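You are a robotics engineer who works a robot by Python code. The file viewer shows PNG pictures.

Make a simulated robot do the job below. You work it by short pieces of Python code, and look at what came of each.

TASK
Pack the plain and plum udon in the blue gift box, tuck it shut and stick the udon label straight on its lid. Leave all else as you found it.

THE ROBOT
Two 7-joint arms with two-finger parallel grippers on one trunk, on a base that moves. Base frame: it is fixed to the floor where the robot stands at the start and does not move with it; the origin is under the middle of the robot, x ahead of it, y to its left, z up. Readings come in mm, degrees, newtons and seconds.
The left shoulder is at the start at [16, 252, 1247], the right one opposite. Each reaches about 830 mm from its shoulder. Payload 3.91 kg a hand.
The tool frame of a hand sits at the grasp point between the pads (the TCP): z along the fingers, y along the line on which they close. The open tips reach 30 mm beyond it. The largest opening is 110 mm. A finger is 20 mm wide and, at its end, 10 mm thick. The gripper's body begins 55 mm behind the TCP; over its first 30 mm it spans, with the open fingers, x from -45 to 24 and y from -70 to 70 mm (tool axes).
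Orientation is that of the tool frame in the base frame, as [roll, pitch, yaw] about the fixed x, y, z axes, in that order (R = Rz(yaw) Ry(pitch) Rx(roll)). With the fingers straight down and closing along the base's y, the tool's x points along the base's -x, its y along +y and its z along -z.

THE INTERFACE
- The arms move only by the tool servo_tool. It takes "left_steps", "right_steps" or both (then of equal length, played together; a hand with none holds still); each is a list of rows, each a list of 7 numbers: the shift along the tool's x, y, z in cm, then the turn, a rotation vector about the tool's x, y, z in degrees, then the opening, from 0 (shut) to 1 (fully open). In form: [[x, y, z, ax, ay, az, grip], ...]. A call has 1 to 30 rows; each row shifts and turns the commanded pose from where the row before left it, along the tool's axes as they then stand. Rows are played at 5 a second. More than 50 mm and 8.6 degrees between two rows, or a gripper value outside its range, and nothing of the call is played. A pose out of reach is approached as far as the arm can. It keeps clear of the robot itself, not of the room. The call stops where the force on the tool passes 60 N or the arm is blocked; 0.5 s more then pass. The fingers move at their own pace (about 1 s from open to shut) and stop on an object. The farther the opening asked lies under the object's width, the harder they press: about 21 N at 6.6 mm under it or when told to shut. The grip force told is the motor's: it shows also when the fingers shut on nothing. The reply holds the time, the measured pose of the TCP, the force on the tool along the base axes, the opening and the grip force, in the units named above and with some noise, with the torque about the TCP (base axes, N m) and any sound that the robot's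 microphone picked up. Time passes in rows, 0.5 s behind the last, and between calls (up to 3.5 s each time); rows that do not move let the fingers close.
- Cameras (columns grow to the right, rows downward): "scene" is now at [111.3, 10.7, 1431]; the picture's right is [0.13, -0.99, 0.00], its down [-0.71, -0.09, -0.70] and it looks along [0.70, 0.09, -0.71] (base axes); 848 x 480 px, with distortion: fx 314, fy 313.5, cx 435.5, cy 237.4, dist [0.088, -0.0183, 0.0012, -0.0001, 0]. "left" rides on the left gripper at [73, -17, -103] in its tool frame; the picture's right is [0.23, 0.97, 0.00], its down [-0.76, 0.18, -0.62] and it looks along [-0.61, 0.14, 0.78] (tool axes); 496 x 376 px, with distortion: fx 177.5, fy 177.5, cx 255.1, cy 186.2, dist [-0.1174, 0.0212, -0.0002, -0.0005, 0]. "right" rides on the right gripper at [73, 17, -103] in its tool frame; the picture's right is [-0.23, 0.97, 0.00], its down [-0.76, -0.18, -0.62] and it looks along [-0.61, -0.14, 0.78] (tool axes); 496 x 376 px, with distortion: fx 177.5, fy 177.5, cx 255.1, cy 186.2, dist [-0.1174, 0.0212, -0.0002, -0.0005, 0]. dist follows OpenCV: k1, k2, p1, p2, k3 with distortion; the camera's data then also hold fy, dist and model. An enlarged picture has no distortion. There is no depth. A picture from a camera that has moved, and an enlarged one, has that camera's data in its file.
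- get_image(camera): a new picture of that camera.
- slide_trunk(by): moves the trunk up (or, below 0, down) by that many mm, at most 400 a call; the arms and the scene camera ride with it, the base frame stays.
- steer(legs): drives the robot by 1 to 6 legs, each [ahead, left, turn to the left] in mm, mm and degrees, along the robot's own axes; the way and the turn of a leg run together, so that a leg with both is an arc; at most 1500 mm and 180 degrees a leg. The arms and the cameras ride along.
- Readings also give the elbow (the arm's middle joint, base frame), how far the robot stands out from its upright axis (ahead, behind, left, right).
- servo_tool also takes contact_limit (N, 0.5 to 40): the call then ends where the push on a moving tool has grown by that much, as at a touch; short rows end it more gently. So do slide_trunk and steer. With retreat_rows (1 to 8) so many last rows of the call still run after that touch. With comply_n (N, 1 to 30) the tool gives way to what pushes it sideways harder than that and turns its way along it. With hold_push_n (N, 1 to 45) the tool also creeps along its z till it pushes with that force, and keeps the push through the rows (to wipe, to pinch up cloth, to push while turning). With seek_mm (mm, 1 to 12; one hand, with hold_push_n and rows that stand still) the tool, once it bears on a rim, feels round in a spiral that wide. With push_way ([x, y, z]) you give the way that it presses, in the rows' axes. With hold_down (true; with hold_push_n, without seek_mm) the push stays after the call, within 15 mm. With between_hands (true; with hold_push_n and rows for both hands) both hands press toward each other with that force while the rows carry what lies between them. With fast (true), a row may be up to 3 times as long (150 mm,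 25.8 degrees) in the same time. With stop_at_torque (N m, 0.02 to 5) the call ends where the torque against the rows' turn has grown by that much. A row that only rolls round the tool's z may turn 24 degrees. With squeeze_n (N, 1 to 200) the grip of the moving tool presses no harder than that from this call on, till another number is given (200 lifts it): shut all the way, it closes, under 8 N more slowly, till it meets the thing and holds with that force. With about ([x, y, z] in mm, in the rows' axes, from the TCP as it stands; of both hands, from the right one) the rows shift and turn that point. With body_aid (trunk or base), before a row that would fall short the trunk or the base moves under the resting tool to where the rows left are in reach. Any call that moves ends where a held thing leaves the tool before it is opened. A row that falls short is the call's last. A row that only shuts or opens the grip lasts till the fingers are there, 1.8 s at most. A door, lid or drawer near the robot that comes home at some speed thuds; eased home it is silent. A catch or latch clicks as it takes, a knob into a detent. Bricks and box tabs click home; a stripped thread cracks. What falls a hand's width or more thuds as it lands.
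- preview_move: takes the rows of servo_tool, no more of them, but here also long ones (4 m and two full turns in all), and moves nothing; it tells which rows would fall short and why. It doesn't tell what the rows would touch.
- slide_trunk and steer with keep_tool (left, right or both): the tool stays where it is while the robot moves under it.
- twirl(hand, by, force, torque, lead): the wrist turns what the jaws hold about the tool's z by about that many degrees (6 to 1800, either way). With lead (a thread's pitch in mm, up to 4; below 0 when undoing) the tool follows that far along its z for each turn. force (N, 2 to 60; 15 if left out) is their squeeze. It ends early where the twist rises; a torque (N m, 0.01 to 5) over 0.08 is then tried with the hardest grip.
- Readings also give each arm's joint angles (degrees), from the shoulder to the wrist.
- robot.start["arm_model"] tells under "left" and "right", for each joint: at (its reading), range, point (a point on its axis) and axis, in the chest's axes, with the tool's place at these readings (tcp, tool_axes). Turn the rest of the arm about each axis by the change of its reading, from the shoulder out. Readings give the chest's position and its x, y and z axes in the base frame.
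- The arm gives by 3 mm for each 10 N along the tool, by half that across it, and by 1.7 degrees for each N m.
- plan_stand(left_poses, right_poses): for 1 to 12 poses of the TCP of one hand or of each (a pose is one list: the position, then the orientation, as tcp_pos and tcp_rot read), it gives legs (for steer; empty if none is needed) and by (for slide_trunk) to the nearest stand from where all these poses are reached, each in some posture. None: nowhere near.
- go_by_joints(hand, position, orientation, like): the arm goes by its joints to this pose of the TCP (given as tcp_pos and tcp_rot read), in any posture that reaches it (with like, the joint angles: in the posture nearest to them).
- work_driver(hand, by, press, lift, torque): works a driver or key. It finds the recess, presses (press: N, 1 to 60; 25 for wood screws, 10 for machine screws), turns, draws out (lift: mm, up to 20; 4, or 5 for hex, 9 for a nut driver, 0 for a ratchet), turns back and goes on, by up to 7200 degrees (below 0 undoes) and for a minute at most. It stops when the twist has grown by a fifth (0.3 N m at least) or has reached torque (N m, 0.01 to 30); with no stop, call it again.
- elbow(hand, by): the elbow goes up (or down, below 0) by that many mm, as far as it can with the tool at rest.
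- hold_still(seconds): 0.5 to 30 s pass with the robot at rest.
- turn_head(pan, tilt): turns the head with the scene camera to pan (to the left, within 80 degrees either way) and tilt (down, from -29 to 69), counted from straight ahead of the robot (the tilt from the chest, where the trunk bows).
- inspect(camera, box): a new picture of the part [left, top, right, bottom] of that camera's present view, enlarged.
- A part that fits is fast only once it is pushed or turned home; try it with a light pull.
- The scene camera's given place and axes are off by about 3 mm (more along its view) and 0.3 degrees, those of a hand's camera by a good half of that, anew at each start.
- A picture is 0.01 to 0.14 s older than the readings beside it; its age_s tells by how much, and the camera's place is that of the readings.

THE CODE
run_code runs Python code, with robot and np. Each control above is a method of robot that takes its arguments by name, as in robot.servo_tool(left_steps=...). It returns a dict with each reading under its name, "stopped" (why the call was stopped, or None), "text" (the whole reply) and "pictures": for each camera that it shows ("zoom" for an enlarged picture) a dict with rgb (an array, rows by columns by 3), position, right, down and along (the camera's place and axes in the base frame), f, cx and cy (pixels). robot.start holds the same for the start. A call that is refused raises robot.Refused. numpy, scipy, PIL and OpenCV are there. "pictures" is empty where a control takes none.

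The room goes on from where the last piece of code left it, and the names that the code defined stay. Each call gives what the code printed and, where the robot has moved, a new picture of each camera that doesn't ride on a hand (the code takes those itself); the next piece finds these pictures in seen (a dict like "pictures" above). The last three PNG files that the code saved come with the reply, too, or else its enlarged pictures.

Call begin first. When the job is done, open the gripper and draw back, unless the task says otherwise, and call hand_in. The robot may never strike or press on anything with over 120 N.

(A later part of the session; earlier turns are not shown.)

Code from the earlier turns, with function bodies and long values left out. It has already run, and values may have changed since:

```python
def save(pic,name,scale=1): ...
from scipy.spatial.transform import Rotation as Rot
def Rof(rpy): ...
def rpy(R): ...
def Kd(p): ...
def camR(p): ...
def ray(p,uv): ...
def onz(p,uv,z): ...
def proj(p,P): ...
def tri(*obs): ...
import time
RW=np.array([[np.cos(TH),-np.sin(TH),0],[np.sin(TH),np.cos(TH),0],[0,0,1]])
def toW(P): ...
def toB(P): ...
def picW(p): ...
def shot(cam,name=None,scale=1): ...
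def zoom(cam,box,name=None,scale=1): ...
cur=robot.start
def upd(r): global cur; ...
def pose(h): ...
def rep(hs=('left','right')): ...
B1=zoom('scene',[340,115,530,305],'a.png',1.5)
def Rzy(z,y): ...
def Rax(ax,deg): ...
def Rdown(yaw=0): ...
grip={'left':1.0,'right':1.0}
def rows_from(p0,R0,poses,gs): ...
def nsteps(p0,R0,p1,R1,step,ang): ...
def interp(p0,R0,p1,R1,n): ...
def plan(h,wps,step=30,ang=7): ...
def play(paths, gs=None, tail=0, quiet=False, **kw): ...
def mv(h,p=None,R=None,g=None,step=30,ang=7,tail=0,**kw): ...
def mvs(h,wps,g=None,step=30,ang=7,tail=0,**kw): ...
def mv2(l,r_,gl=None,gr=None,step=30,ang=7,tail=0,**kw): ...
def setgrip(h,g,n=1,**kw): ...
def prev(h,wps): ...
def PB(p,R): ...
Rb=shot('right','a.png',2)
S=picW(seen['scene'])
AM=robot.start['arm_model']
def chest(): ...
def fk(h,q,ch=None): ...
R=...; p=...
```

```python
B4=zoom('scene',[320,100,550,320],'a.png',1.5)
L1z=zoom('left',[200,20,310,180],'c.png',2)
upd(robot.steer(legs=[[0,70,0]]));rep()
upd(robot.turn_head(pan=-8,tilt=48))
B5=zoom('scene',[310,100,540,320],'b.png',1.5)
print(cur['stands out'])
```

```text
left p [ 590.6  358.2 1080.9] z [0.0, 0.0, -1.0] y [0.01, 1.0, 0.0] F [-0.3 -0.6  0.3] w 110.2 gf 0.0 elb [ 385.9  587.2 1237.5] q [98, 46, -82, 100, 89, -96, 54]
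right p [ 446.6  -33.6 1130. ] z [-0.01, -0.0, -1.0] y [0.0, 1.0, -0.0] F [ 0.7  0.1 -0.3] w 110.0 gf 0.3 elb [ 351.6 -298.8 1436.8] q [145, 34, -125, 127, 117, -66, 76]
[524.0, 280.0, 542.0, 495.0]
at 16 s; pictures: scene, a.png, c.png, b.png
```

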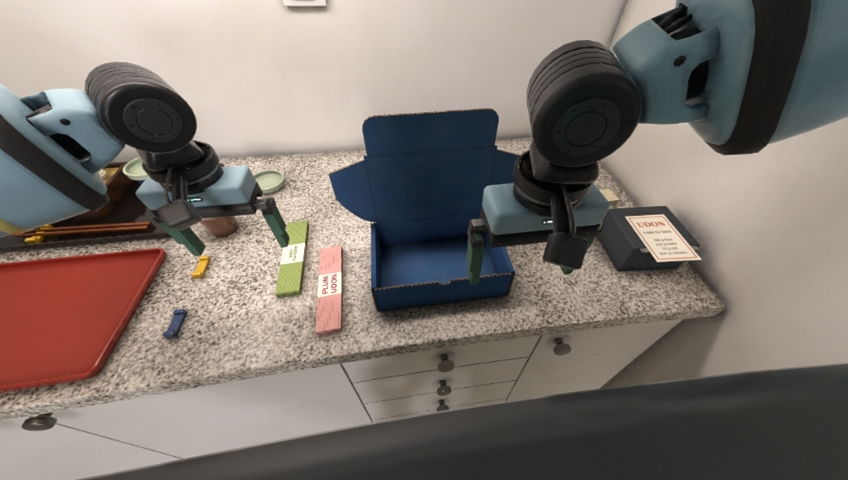

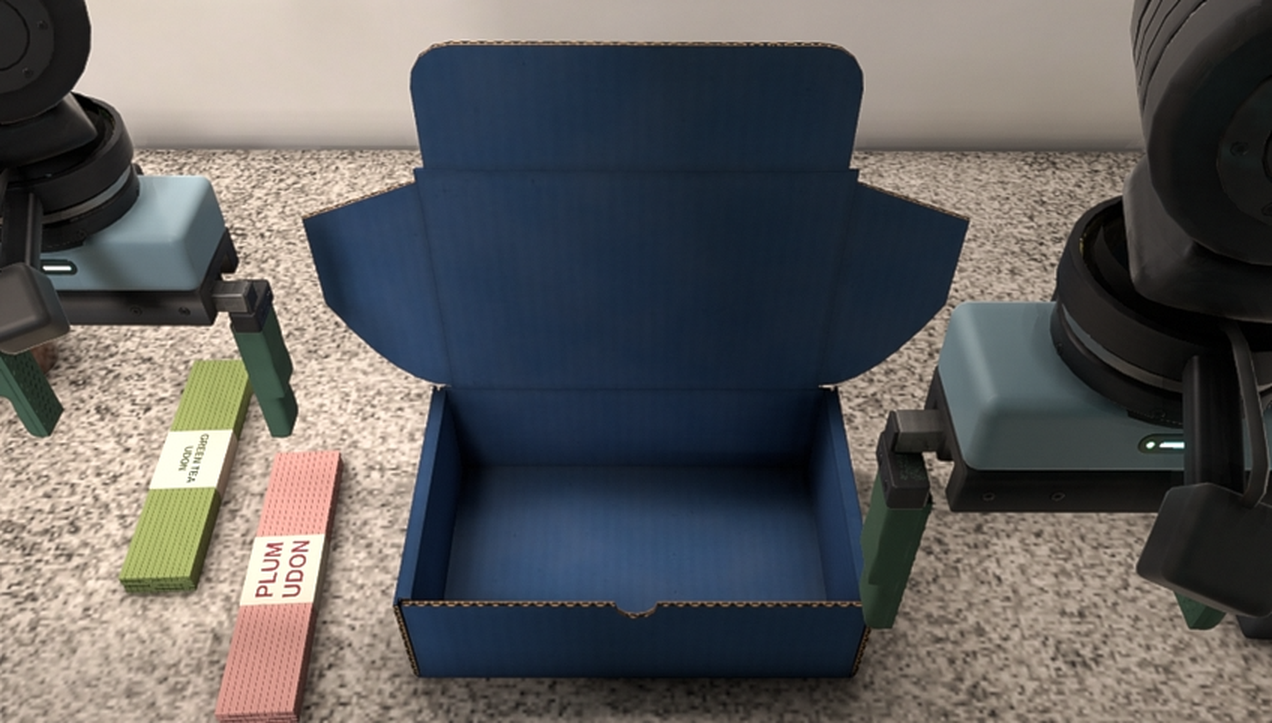

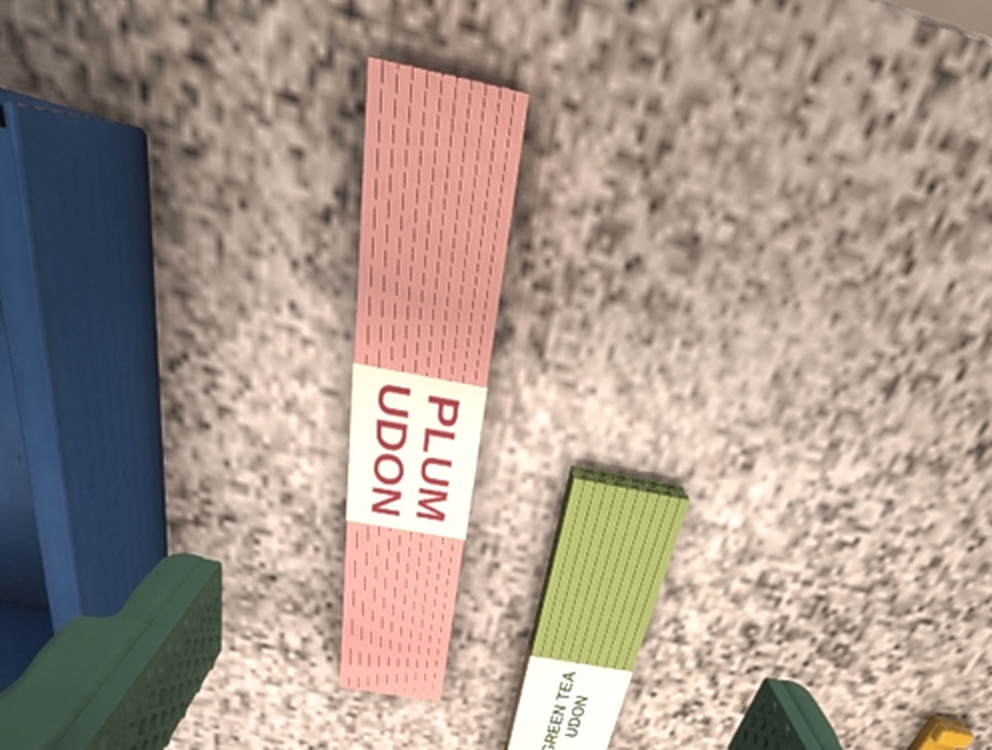

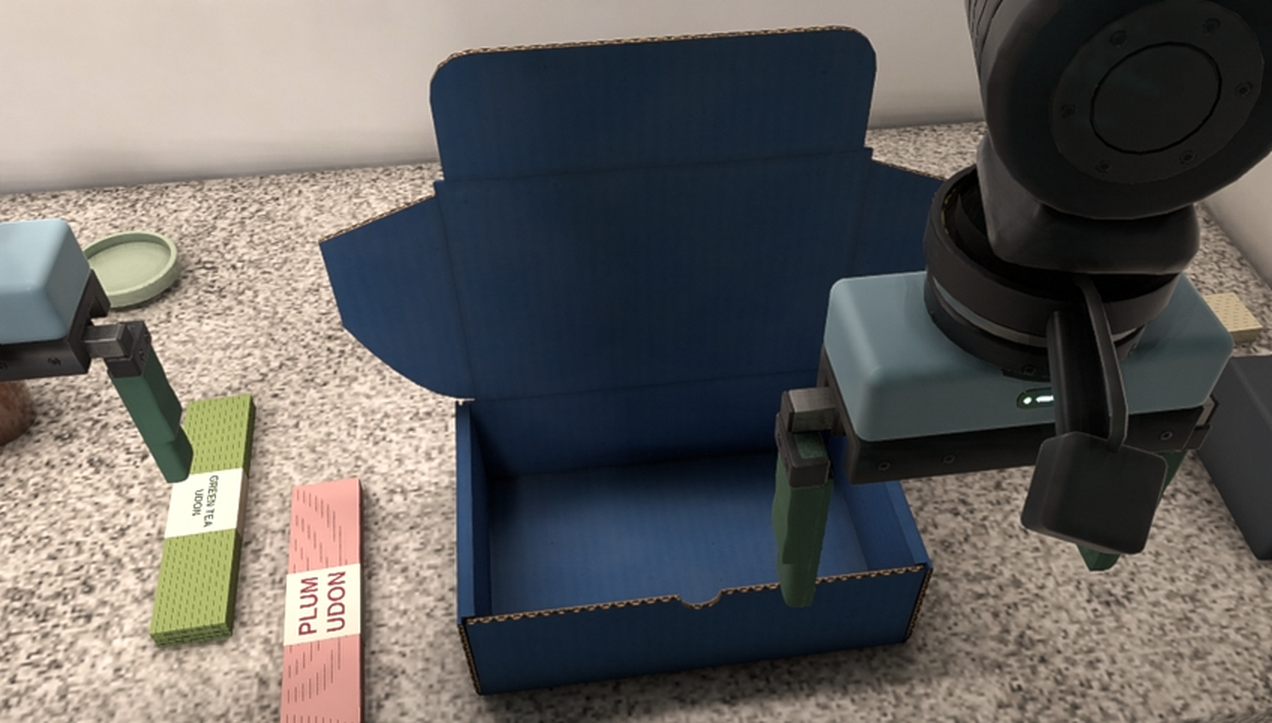

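```python
def s(uv,k=1.5): return (uv[0]/k,uv[1]/k)
pts={'lidTL':[(423,164),(414,169),(434,181)],'lidTR':[(853,164),(859,169),(872,148)],
'wingL_tip':[(313,215),(303,218),(319,243)],'wingL_low':[(330,303),(326,302),(344,326)],'wingL_root':[(425,178),(416,183),(436,196)],
'wingR_tip':[(963,216),(969,220),None],'hingeL':[(451,393),(447,386),(474,400)],
'frontTL':[(399,587),(396,601),(461,620)],'frontTR':[None,None,(930,565)],'frontBL':[(413,678),(416,676),(479,693)],
'notchL':[(617,589),(615,603),(681,597)],'notchR':[(659,589),(657,603),(721,592)],
'flapTL':[(453,41),(441,44),(459,51)],'plumFR':[(335,467),(341,451),(359,479)],'inBL':[(461,483),(465,466),(491,477)]}
for n,v in pts.items():
    o=[(P,s(uv)) for P,uv in zip((B1,B4,B5),v) if uv]
    if len(o)>1: print(n,*tri(*o))
for uv in [(369,58),(528,95),(440,699),(340,687)]: print(onz(L1z,s(uv,2),914))
print(tri((L1z,s((340,687),2)),(B4,s((341,451))),(B5,s((359,479)))))
print(tri((L1z,s((440,699),2)),(B4,s((275,452))),(B5,s((293,486)))))
```

```text
lidTL [ 678.1  160.1 1135.9] [0.4, 0.3, 0.2]
lidTR [ 677.6  -60.7 1135.8] [0.4, 0.3, 0.6]
wingL_tip [ 679.8  222.8 1105. ] [0.3, 0.4, 0.5]
wingL_low [ 680.5  223.4 1048.5] [0.3, 0.2, 0.2]
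wingL_root [ 677.9  160.2 1127.9] [0.2, 0.2, 0.2]
wingR_tip [ 675.  -121.9 1107.4] [0.1, 0.1]
hingeL [670.2 160.9 992.2] [0.9, 1.1, 0.3]
frontTL [525.3 171.1 982.3] [0.5, 0.5, 0.1]
frontBL [523.6 172.1 910.8] [0.3, 0.3, 0.6]
notchL [522.7  60.3 983.7] [0.1, 0.5, 0.4]
notchR [523.8  39.2 982.2] [0.1, 0.3, 0.4]
flapTL [ 681.9  138.5 1199. ] [0.5, 0.6, 0.3]
plumFR [682.7 242.7 921. ] [0.3, 0.5, 0.7]
inBL [674.9 161.2 915.8] [1.2, 0.3, 1.4]
[498.4 231.9 914. ]
[496.  274.6 914. ]
[690.8 285.5 914. ]
[694.4 242.7 914. ]
(array([690.5, 244.4, 914.3]), [3.4, 1.3, 2.1])
(array([687. , 286.1, 916.8]), [1.9, 1.4, 1.0])
at 16 s; pictures: none, as the robot has not moved
```

```python
mv('left',[595,258.7,975],Rdown(3.2),g=0.6,tail=1)
L2=shot('left','a.png',2)
for uv in []: pass
mv('left',[595,258.7,945],Rdown(3.2),step=15,tail=1)
L3=shot('left','b.png',2)
```

```text
left p [595.6 257.6 976.6] z [0.01, 0.0, -1.0] y [-0.05, 1.0, 0.0] F [ 0.3 -0.1  0.5] w 66.2 gf 0.0 elb [ 429.1  515.4 1186.3] q [89, 31, -88, 94, 80, -87, 66]
extra {"left joints allow a turn about the tool's z of": [230.0, -120.0]}
left p [593.3 259.9 944.1] z [-0.01, -0.01, -1.0] y [-0.06, 1.0, -0.01] F [-0.1 -0.6  0.6] w 66.2 gf 0.0 elb [ 423.9  518.1 1170.7] q [86, 31, -89, 92, 78, -84, 65]
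extra {"left joints allow a turn about the tool's z of": [230.0, -110.0]}
at 19 s; pictures: scene, a.png, b.png
```

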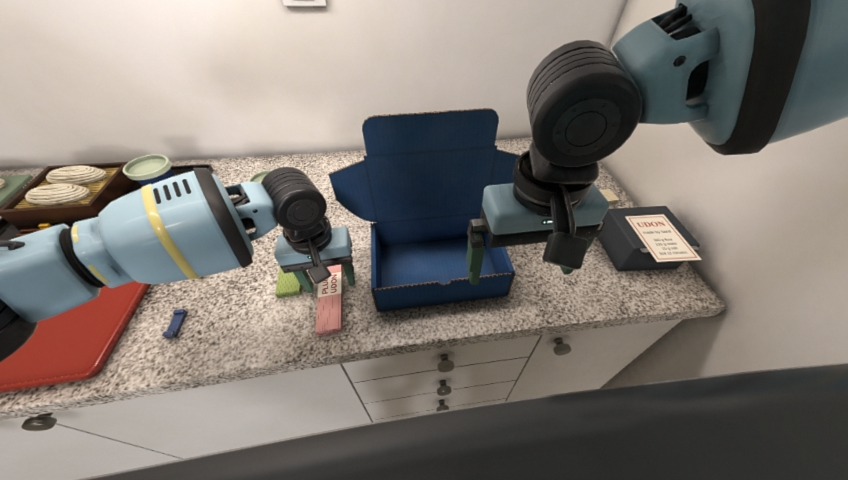

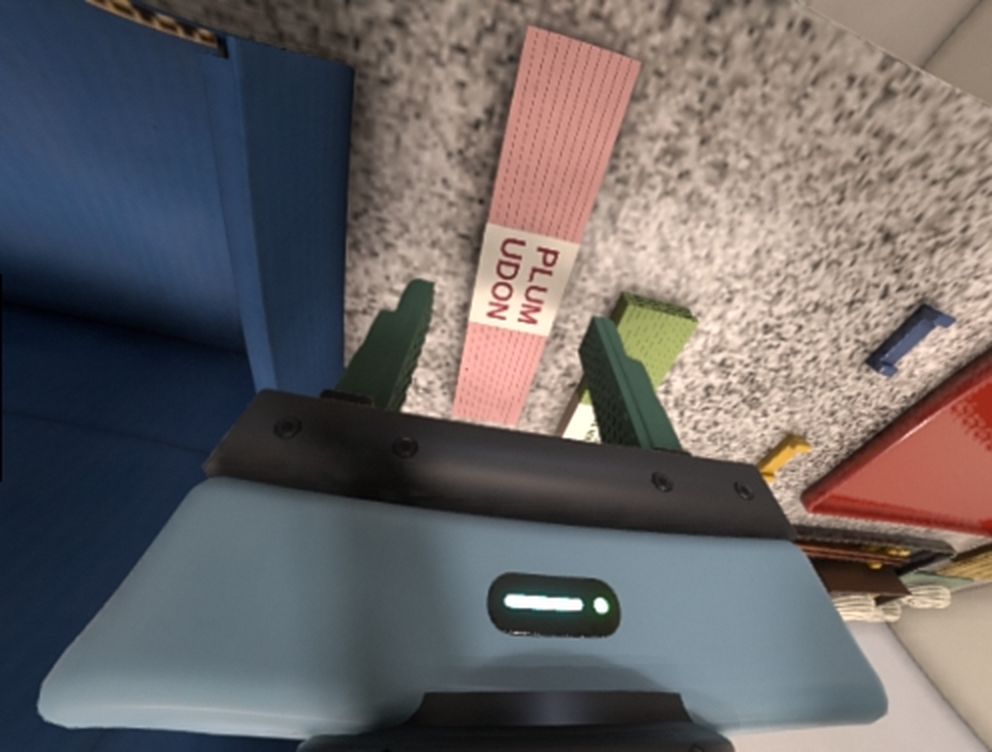

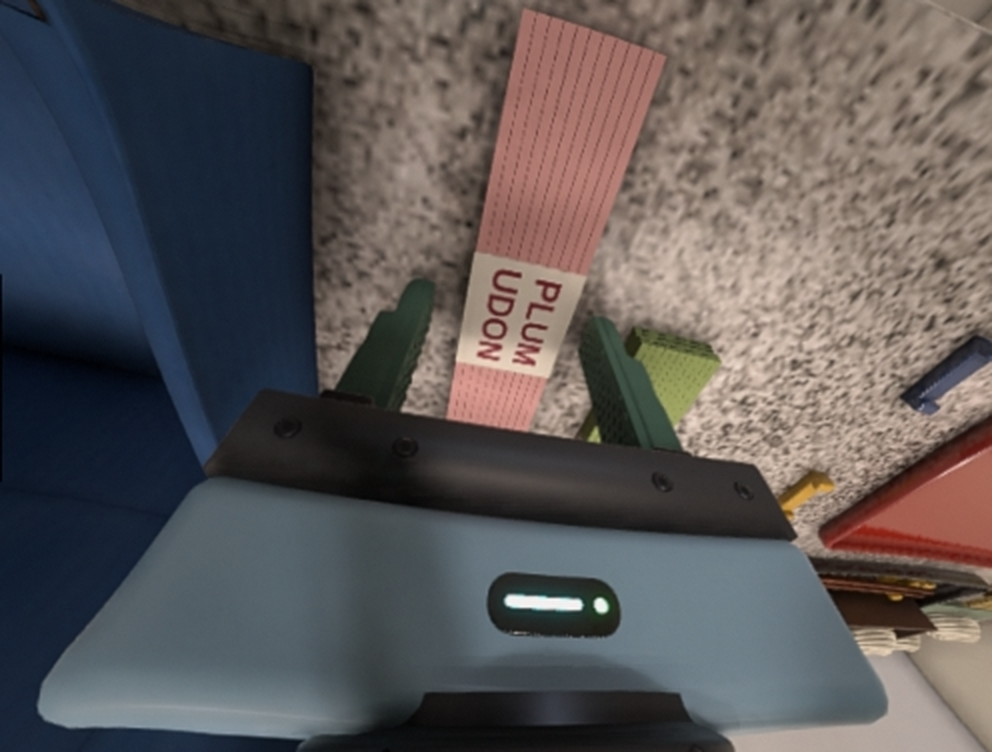

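```python
for i in range(6):
    upd(robot.hold_still(seconds=0.5));print(pose('left')[0],rpy(pose('left')[1]),pose('right')[0],chest()[0])
for uv in [(475,252),(587,276),(553,376),(455,363),(523,10),(665,57)]: print(onz(L3,s(uv,2),914))
print(tri((L3,s((523,10),2)),(L2,s((527,28),2)),(L1z,s((369,58),2))))
print(tri((L3,s((475,252),2)),(L2,s((487,223),2)),(L1z,s((354,364),2))))
```

```text
[593.  259.7 944.1] [-179.6   -0.4 -176.9] [ 446.5  -31.2 1130.7] [ 113.8  120.5 1250.7]
[593.1 259.8 944.2] [-179.6   -0.4 -176.9] [ 446.5  -31.2 1130.7] [ 113.8  120.5 1250.7]
[593.1 259.8 944.3] [-179.6   -0.4 -176.9] [ 446.5  -31.2 1130.7] [ 113.8  120.5 1250.7]
[593.1 259.8 944.2] [-179.6   -0.4 -176.9] [ 446.5  -31.2 1130.7] [ 113.8  120.5 1250.7]
[593.1 259.8 944.2] [-179.6   -0.4 -176.9] [ 446.5  -31.2 1130.7] [ 113.8  120.5 1250.7]
[593.1 259.8 944.2] [-179.6   -0.4 -176.9] [ 446.5  -31.2 1130.7] [ 113.8  120.5 1250.7]
[572.9 238.8 914. ]
[569.6 284.2 914. ]
[622. 289. 914.]
[627.8 241.6 914. ]
[497.7 234.9 914. ]
[495.1 279.5 914. ]
(array([500.3, 234.8, 928.6]), [0.6, 0.7, 1.2])
(array([566.9, 238.5, 932. ]), [0.6, 0.3, 0.5])
at 22 s; pictures: scene
```

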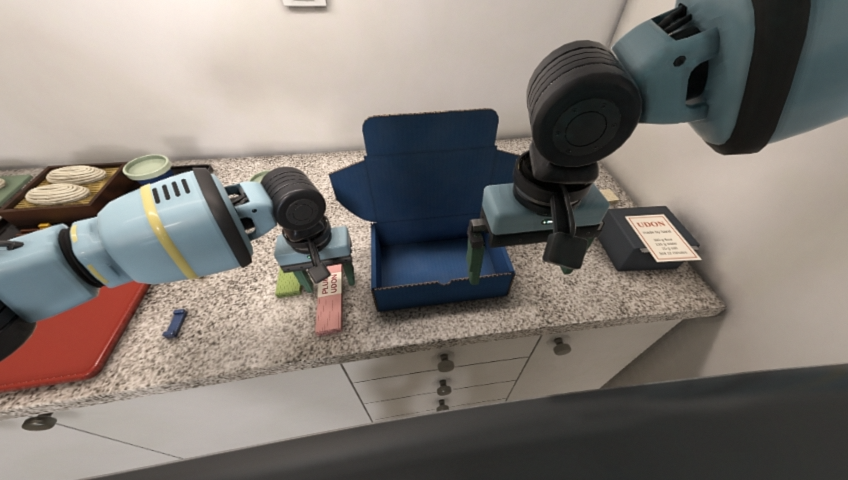

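```python
r=mv('left',[596,261,925],Rdown(3.2),step=3,contact_limit=4)
print(r['text'])
```

```text
left p [594.6 259.8 940.5] z [-0.01, -0.0, -1.0] y [-0.06, 1.0, -0.0] F [-0.7 -0.2  0. ] w 66.2 gf 0.1 elb [ 425.3  515.1 1169.6] q [86, 31, -89, 92, 77, -84, 65]
STOPPED: stopped in row 4 (left hand): the force on the tool changed by as much as was asked; the commanded pose now lies on the row's line, as far along as the tool got
extra {"left joints allow a turn about the tool's z of": [230.0, -110.0], 'stopped in row 4 (left hand)': "the force on the tool changed by as much as was asked; the commanded pose now lies on the row's line, as far along as the tool got"}
clock: 23.3
left_tcp_pos: [478.8, 438.0, 940.5]
left_tcp_rot: [-179.9, -0.3, -157.9]
left_ft_force: [-0.6, -0.4, 0.0]
left_ft_torque: [-0.01, 0.0, -0.01]
left_width: 66.2
left_finger_force: 0.1
left_joint angles: [85.8, 30.7, -88.7, 91.8, 77.1, -83.9, 65.0]
left_elbow: [236.1, 624.9, 1169.6]
right_tcp_pos: [432.5, 114.6, 1130.7]
right_tcp_rot: [-179.7, -0.5, -161.4]
right_ft_force: [-0.1, 0.2, 0.3]
right_ft_torque: [0.0, -0.04, -0.01]
right_width: 110.0
right_finger_force: 0.0
right_joint angles: [145.0, 34.3, -124.6, 127.2, 117.0, -65.8, 75.8]
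right_elbow: [429.3, -170.1, 1434.9]
left joints allow a turn about the tool's z of: [230.0, -110.0]
trunk travel left (down, up): [-499.0, 15.0]
robot x, y, heading: [72.3, 153.9, 18.9]
stands out: [528.0, 280.0, 462.0, 495.0]
chest position: [68.7, 150.8, 1250.6]
chest axes: [[0.9304, 0.3149, -0.1878], [-0.3206, 0.9472, 0.0], [0.1779, 0.0602, 0.9822]]
head pan, tilt: [-8.0, 48.0]
stopped in row 4 (left hand): the force on the tool changed by as much as was asked; the commanded pose now lies on the row's line, as far along as the tool got
at 23 s; pictures: scene
```

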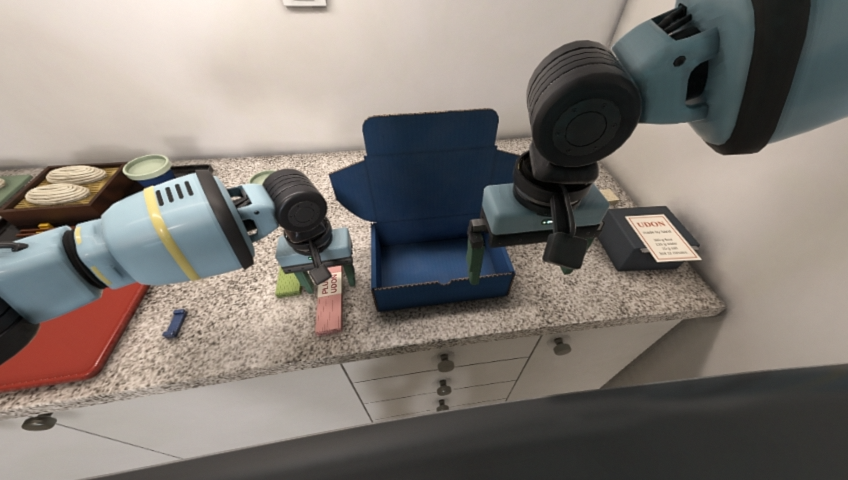

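```python
r=mv('left',[596,261,928],Rdown(3.2),step=1,contact_limit=6)
upd(robot.hold_still(seconds=0.5));rep('left')
L4=shot('left','a.png',2)
```

```text
left p [594.6 259.4 940.4] z [-0.0, -0.0, -1.0] y [-0.06, 1.0, -0.0] F [ 0.   0.  -0.2] w 66.2 gf 0.1 elb [ 425.3  515.1 1169.6] q [86, 31, -89, 92, 77, -84, 65]
STOPPED: stopped in row 4 (left hand): the force on the tool changed by as much as was asked; the commanded pose now lies on the row's line, as far along as the tool got
extra {"left joints allow a turn about the tool's z of": [230.0, -110.0], 'stopped in row 4 (left hand)': "the force on the tool changed by as much as was asked; the commanded pose now lies on the row's line, as far along as the tool got"}
left p [594.8 257.6 941.2] z [-0.0, -0.0, -1.0] y [-0.06, 1.0, -0.0] F [ 0.2 -0.5  0.3] w 66.2 gf 0.1 elb [ 427.1  515.6 1170.1] q [86, 30, -89, 92, 77, -84, 65]
extra {'left_mean force': [0.03, -0.04, 0.12], 'right_mean force': [0.23, 0.03, 0.0]}
at 25 s; pictures: scene, a.png
```

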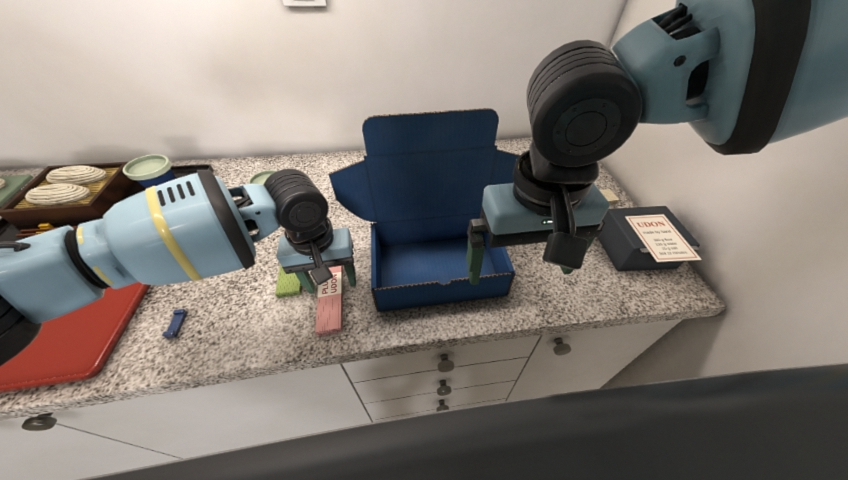

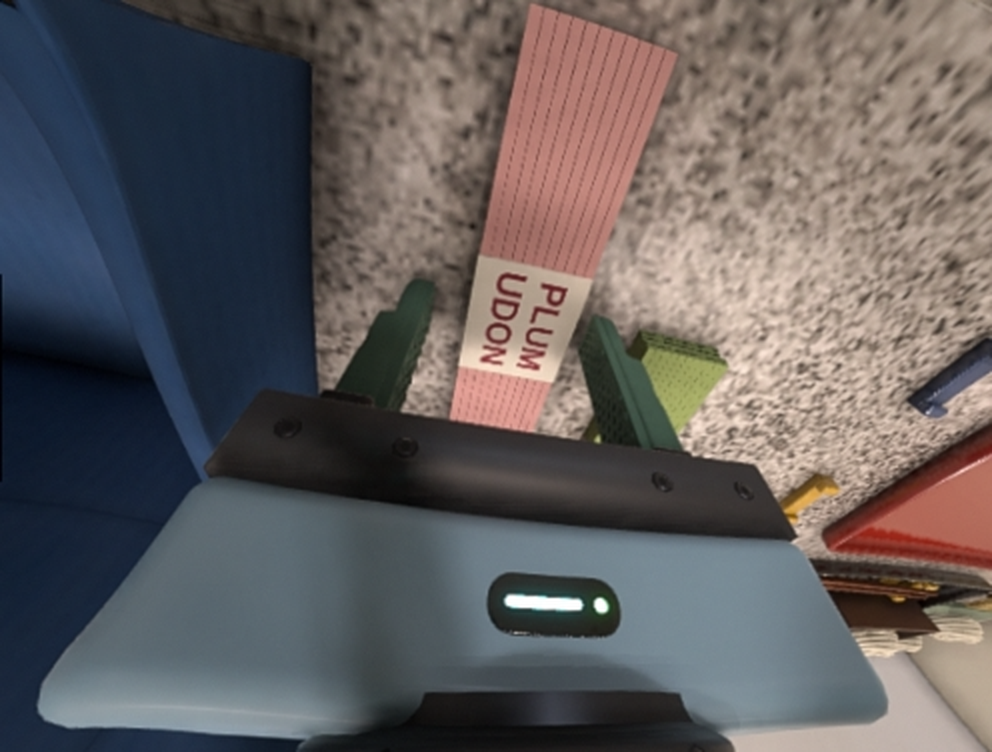

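```python
ZT=910.
mv('left',[594.5,261,942.5],Rdown(3.2),step=3,tail=1)
setgrip('left',0.0,squeeze_n=10)
setgrip('left',0.0,n=3)
p,R=pose('left')
mv('left',p+[0,0,25],None,step=6,tail=2)
L5=shot('left','a.png',2)
```

```text
left p [594.6 261.9 941. ] z [-0.0, -0.0, -1.0] y [-0.05, 1.0, -0.0] F [ 1.   0.4 -0.5] w 66.2 gf 0.1 elb [ 425.2  516.  1168.7] q [86, 31, -89, 92, 77, -84, 65]
extra {"left joints allow a turn about the tool's z of": [230.0, -110.0]}
left p [595.5 262.5 940.6] z [-0.0, 0.01, -1.0] y [-0.06, 1.0, 0.01] F [-0.3  0.1  0.3] w 42.3 gf 10.7 elb [ 424.7  516.8 1170.1] q [86, 31, -89, 92, 77, -84, 65]
extra {'left_mean force': [-0.03, 0.11, 0.03], 'right_mean force': [-0.21, -0.04, -0.12], "left joints allow a turn about the tool's z of": [230.0, -110.0]}
left p [595.5 262.5 940.6] z [-0.0, 0.01, -1.0] y [-0.06, 1.0, 0.01] F [ 0.9 -0.2  0.8] w 41.7 gf 10.0 elb [ 424.7  516.8 1170.1] q [86, 31, -89, 92, 77, -84, 65]
extra {'left_mean force': [0.0, 0.28, -0.12], 'right_mean force': [-0.19, 0.11, 0.13], "left joints allow a turn about the tool's z of": [230.0, -110.0]}
left p [593.3 261.2 965.6] z [-0.0, 0.01, -1.0] y [-0.06, 1.0, 0.01] F [ 0.   0.  -0.2] w 41.7 gf 10.4 elb [ 424.   518.  1179.6] q [88, 31, -87, 94, 78, -87, 66]
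extra {'left_mean force': [-0.82, 0.09, -0.93], 'right_mean force': [-0.13, 0.03, -0.02], "left joints allow a turn about the tool's z of": [230.0, -110.0]}
at 30 s; pictures: scene, a.png
```

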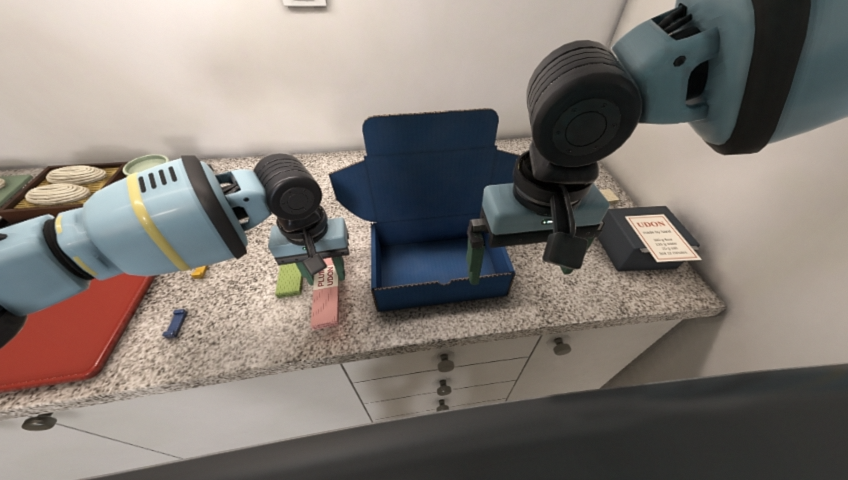

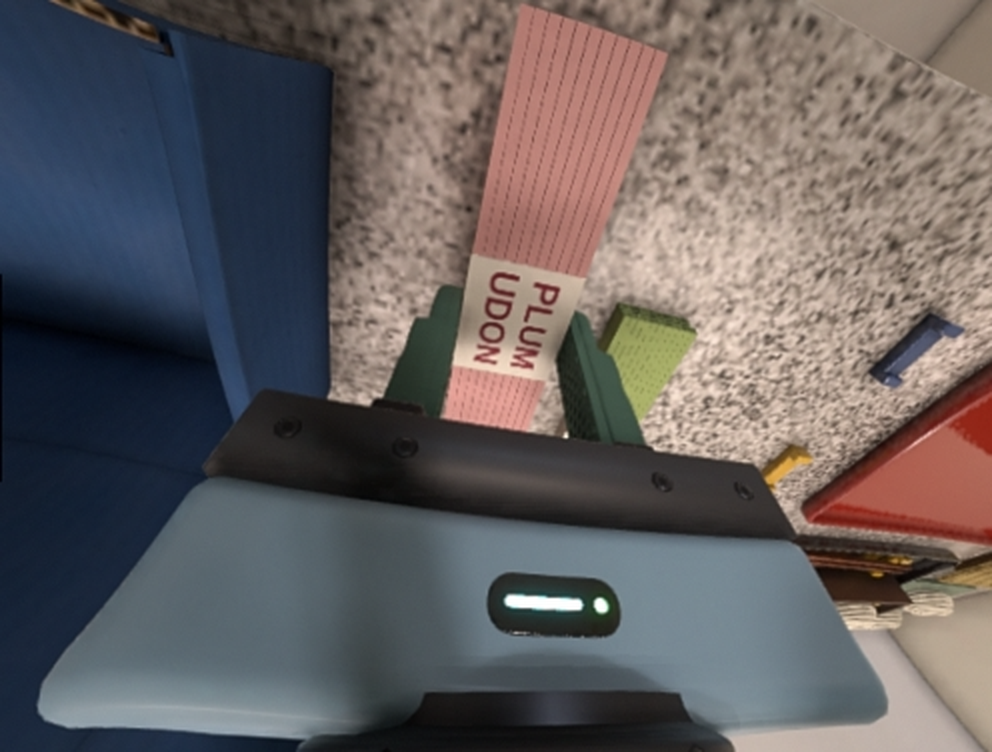

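```python
cmd={}
def base(h): return cmd.get(h) or pose(h)
def plan(h,wps,step=30,ang=7):
    p,R=base(h);out=[]
    for q,Q in wps:
        q=p if q is None else np.array(q,float);Q=R if Q is None else Q
        out+=interp(p,R,q,Q,nsteps(p,R,q,Q,step,ang));p,R=q,Q
    return out
def rep(hs=('left','right')):
    if isinstance(hs,str): hs=[hs]
    for h in hs:
        p,R=pose(h)
        F=cur.get(h+'_mean force');tag='Fm' if F is not None else 'F'
        if F is None:F=cur[h+'_ft_force']
        print(h,'p',p,'z',np.round(R[:,2],2).tolist(),'y',np.round(R[:,1],2).tolist(),tag,toW(F),'w',cur[h+'_width'],'gf',cur[h+'_finger_force'],'elb',np.round(toW(cur[h+'_elbow'])).astype(int).tolist(),'q',np.round(cur[h+'_joint angles']).astype(int).tolist())
    if cur.get('stopped'): print('STOPPED:',cur['stopped'][:200])
    ex={k:v for k,v in cur.items() if k not in robot.start and 'mean force' not in k and 'joints allow' not in k and not k.startswith('stopped')}
    if ex: print('extra',ex)
def rightmost(): return toW([*cur['robot x, y, heading'][:2],0])[1]-cur['stands out'][3]
def play(paths,gs=None,tail=0,quiet=False,**kw):
    gs=gs or {}
    for h,g in gs.items(): grip[h]=g
    n=len(next(iter(paths.values())));i=0
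    last={h:base(h) for h in paths}
    paths={h:P+[P[-1]]*tail for h,P in paths.items()};n+=tail
    while i<n:
        a={}
        for h,P in paths.items():
            ch=P[i:i+30];a[h+'_steps']=rows_from(*last[h],ch,[grip[h]]*len(ch));last[h]=ch[-1]
        r=upd(robot.servo_tool(**a,**kw));i+=30
        if r['stopped']: break
    for h in paths:
        p,R=pose(h)
        err=np.linalg.norm(p-last[h][0]);ae=np.degrees(Rot.from_matrix(R.T@last[h][1]).magnitude())
        special=any(k in kw for k in('comply_n','hold_push_n','body_aid'))
        if r['stopped'] or special or err>8 or ae>4:
            cmd.pop(h,None)
            if not r['stopped'] and not special: print('!! off target',h,round(err,1),round(ae,1))
        else: cmd[h]=last[h]
    if r['stopped']: cmd.clear()
    if not quiet: rep(list(paths))
    if rightmost()<-420: print('!! rightmost',rightmost())
    return r
def mv2(l,r_,gl=None,gr=None,step=30,ang=7,tail=0,**kw):
    T={}
    for h,(q,Q) in (('left',l),('right',r_)):
        p,R=base(h);T[h]=(p,R,p if q is None else np.array(q,float),R if Q is None else Q)
    n=max(nsteps(*T[h],step,ang) for h in T)
    gs={h:g for h,g in(('left',gl),('right',gr)) if g is not None}
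    return play({h:interp(*T[h],n) for h in T},gs,tail,**kw)
def other(r):
    cmd.clear();return upd(r)
mv('left',[570,262,1060],None,step=20)
for q in ([446,-70,1100],[446,-110,1070],[446,-150,1060]):
    mv('right',q,Rdown(0));print(rightmost())
    if rightmost()<-400:break
```

```text
left p [ 571.4  262.8 1059.8] z [-0.0, 0.01, -1.0] y [-0.06, 1.0, 0.01] F [-0.2  0.7 -1.1] w 41.7 gf 10.5 elb [426, 532, 1225] q [95, 34, -82, 102, 86, -96, 71]
right p [ 444.1  -70.6 1100.1] z [0.0, -0.0, -1.0] y [0.0, 1.0, 0.0] F [-0.1 -0.3 -0.1] w 110.0 gf 0.2 elb [342, -341, 1406] q [140, 42, -127, 131, 108, -66, 75]
-412.7458532275096
at 32 s; pictures: scene
```

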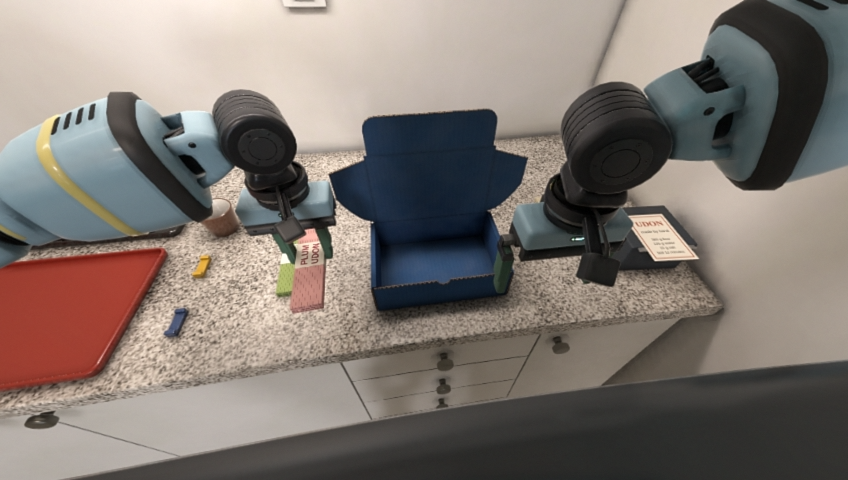

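```python
from scipy.optimize import least_squares
def ik(h,p,R,q0,ch=None,elb=None,w=0.02):
    lo,hi=np.array(AM[h]['range']).T;ch=ch or chest()
    def f(q):
        P,Q,pts=fk(h,q,ch)
        e=[*(P-p),*(Rot.from_matrix(Q.T@R).as_rotvec()*300)]
        if elb is not None: e+=list(w*(pts[3]-elb))
        else: e+=list(0.002*(q-q0))
        return e
    r=least_squares(f,np.clip(q0,lo+2.1,hi-2.1),bounds=(lo+2,hi-2),max_nfev=60)
    P,Q,pts=fk(h,r.x,ch)
    return r.x,np.linalg.norm(P-p),np.degrees(Rot.from_matrix(Q.T@R).magnitude()),pts
def postures(h,p,R,ch=None,n=24,seed=0):
    rng=np.random.default_rng(seed);lo,hi=np.array(AM[h]['range']).T;out=[]
    for i in range(n):
        q0=lo+(hi-lo)*rng.uniform(.1,.9,7)
        q,e,a,pts=ik(h,np.array(p,float),R,q0,ch)
        if e<1.5 and a<1: out.append((q,pts[3]))
    out.sort(key=lambda x:x[1][2])
    for q,el in out: print('  q',np.round(q).astype(int).tolist(),'elb',np.round(el).astype(int).tolist())
    return out
c,A=chest();print(c)
t=time.time()
for yaw in(90,-90):
    print('plain',yaw);o=postures('right',[762,-315,941],Rdown(yaw),(c+[90,0,0],A),n=14)
print(time.time()-t)
```

```text
[ 111.2  120.3 1252.6]
plain 90
  q [63, 37, -34, 60, -131, 99, 95] elb [455, -319, 1102]
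  q [63, 37, -35, 60, 50, -99, -85] elb [455, -320, 1103]
  q [64, 38, -37, 60, 51, -98, -84] elb [454, -323, 1107]
  q [64, 38, -38, 60, -127, 97, 96] elb [454, -325, 1109]
  q [96, -10, 107, 60, -95, -73, -141] elb [552, -106, 1217]
  q [112, 38, -144, 60, -54, 57, 97] elb [493, -322, 1282]
  q [111, 1, 141, 60, -132, -55, -132] elb [551, -155, 1290]
plain -90
  q [71, -5, 55, 60, -49, -99, 48] elb [520, -125, 1102]
  q [66, 40, -43, 60, -124, 96, -82] elb [454, -331, 1117]
  q [76, 45, -65, 60, -108, 87, -78] elb [456, -349, 1155]
  q [76, 45, -66, 60, -108, 87, -78] elb [456, -349, 1156]
  q [87, -11, 89, 60, 100, 83, -140] elb [545, -100, 1176]
  q [87, -11, 89, 60, 100, 83, -140] elb [545, -100, 1176]
  q [86, 47, -86, 60, -95, 79, -77] elb [462, -355, 1190]
  q [87, 47, -88, 60, -94, 79, -77] elb [462, -355, 1193]
  q [98, -9, 110, 60, -99, -71, 40] elb [553, -109, 1226]
  q [98, 46, -111, 60, -80, 70, -77] elb [472, -351, 1230]
  q [100, 45, -115, 60, 103, -69, 102] elb [474, -349, 1237]
  q [108, -3, 133, 60, -122, -59, 44] elb [553, -139, 1275]
4.981630802154541
at 32 s; pictures: none, as the robot has not moved
```

```python
mv('left',[545,262,1060],None,step=20)
mv('left',[555,230,1060],Rdown(-90),step=20,ang=6)
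mv('left',[595,50,1050],Rdown(-90),step=20,tail=2)
L6=shot('left','a.png',2)
B6=zoom('scene',[310,100,540,320],'b.png',1.5)
```

```text
left p [ 546.4  263.2 1060.3] z [-0.0, 0.01, -1.0] y [-0.06, 1.0, 0.01] F [ 0.2 -0.5 -0.8] w 41.7 gf 10.2 elb [415, 542, 1220] q [94, 36, -82, 107, 86, -96, 74]
left p [ 555.7  230.7 1060.8] z [-0.0, -0.01, -1.0] y [1.0, -0.0, 0.0] F [-0.3  0.1 -0.5] w 41.7 gf 10.1 elb [437, 514, 1227] q [96, 30, -84, 103, 87, -95, -17]
left p [ 596.6   52.  1048.9] z [0.0, -0.0, -1.0] y [1.0, 0.0, 0.0] Fm [ 0.3 -0.2 -1.2] w 41.7 gf 10.5 elb [470, 331, 1226] q [97, -2, -85, 69, 84, -93, -20]
at 39 s; pictures: scene, a.png, b.png
```

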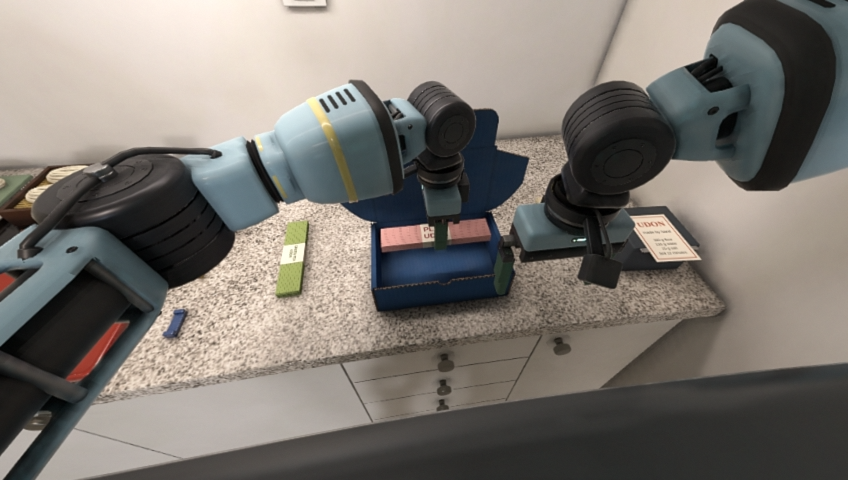

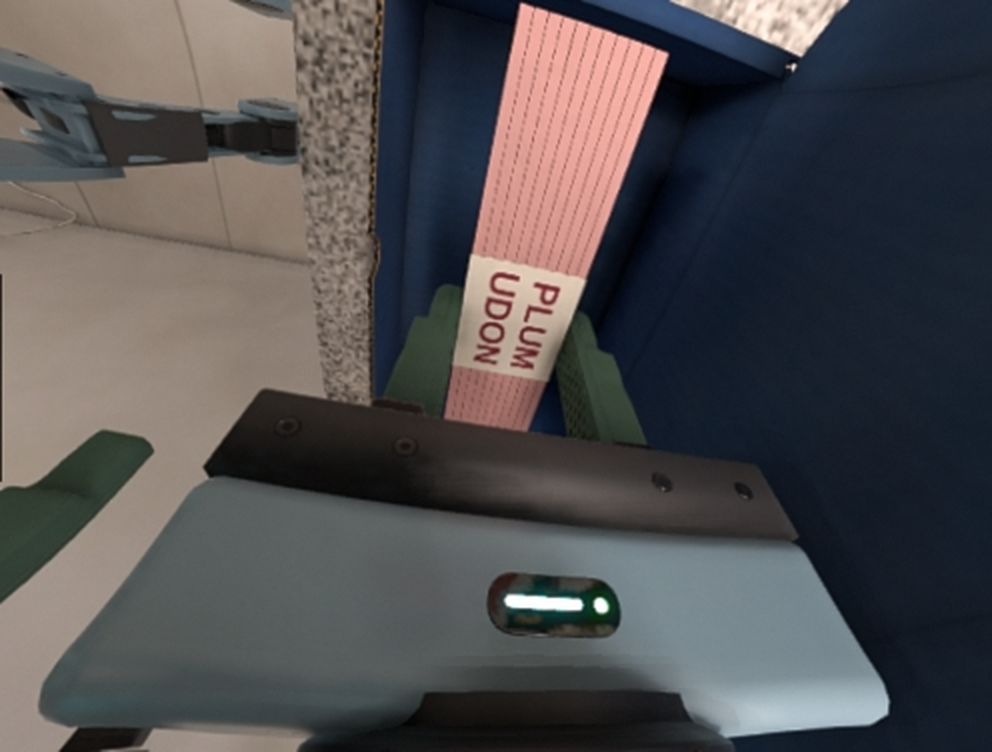

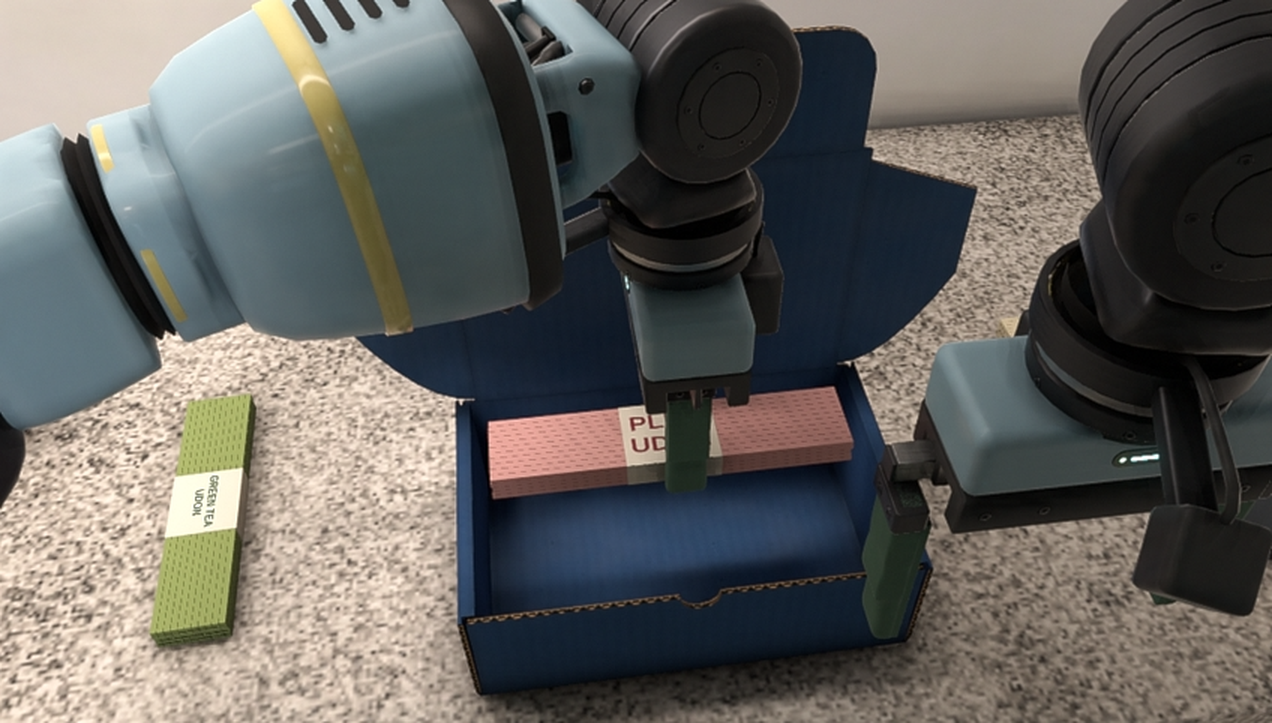

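```python
zt=pose('left')[0][2]-17
for uv in [(488,421),(490,486),(836,388),(852,435)]: print('pack',onz(B6,s(uv),zt))
for n,uv in dict(fL=(461,620),fR=(930,565),fLi=(476,618),bL=(457,403),bLi=(471,403),bR=(855,364),bRi=(841,366)).items(): print(n,onz(B6,s(uv),982))
print('notch from left cam',onz(L6,s((375,238),2),982),onz(L6,s((375,277),2),982),'backL',onz(L6,s((786,68),2),982))
print('body near edge',onz(B6,s((697,380)),pose('left')[0][2]+72), onz(B6,s((650,412)),pose('left')[0][2]+55))
print(tri((L6,s((375,238),2)),(B6,s((681,597)))),tri((L6,s((375,277),2)),(B6,s((721,592)))),tri((L6,s((786,68),2)),(B6,s((471,403)))))
```

```text
pack [ 613.2  149.2 1031.9]
pack [ 568.4  149.4 1031.9]
pack [ 611.3  -37.1 1031.9]
pack [ 576.4  -36.7 1031.9]
fL [525.4 171.4 982. ]
fR [524.6 -71.5 982. ]
fLi [525.5 163.9 982. ]
bL [679.6 172.3 982. ]
bLi [678.4 164.  982. ]
bR [678.7 -72.5 982. ]
bRi [678.2 -63.4 982. ]
notch from left cam [526.5  57.6 982. ] [526.8  36.7 982. ] backL [682.3 168.7 982. ]
body near edge [ 537.7   52.5 1120.9] [ 538.3   72.6 1103.9]
(array([525.5,  58.5, 979.9]), [1.7, 1.7]) (array([525.8,  37.6, 980. ]), [1.8, 1.8]) (array([682.2, 166.6, 980. ]), [2.6, 2.6])
at 39 s; pictures: none, as the robot has not moved
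```

```python
mv('left',[608,46,1020],Rdown(-90),step=15)
mv('left',[608,46,955],Rdown(-90),step=12,contact_limit=6,tail=1)
L7=shot('left','a.png',2)
r=mv('left',[608,46,938],Rdown(-90),step=1.5,contact_limit=3)
B7=zoom('scene',[310,100,540,320],'b.png',1.5)
```

```text
left p [ 608.8   47.  1022.3] z [0.0, -0.0, -1.0] y [1.0, 0.0, 0.0] F [-0.4 -0.4 -1.3] w 41.7 gf 10.9 elb [463, 318, 1211] q [94, -4, -86, 64, 82, -91, -23]
left p [608.7  47.5 954.2] z [0.0, -0.0, -1.0] y [1.0, 0.0, 0.0] F [-0.3  1.  -1.3] w 41.7 gf 10.5 elb [458, 313, 1178] q [89, -5, -90, 60, 79, -85, -24]
left p [608.   46.8 943.5] z [0.0, -0.0, -1.0] y [1.0, 0.0, 0.0] F [ 0.9 -0.2 -0.2] w 41.7 gf 10.1 elb [452, 312, 1175] q [88, -5, -91, 59, 78, -84, -25]
STOPPED: stopped in row 11 (left hand): the force on the tool changed by as much as was asked; the commanded pose now lies on the row's line, as far along as the tool got
at 46 s; pictures: scene, a.png, b.png
```

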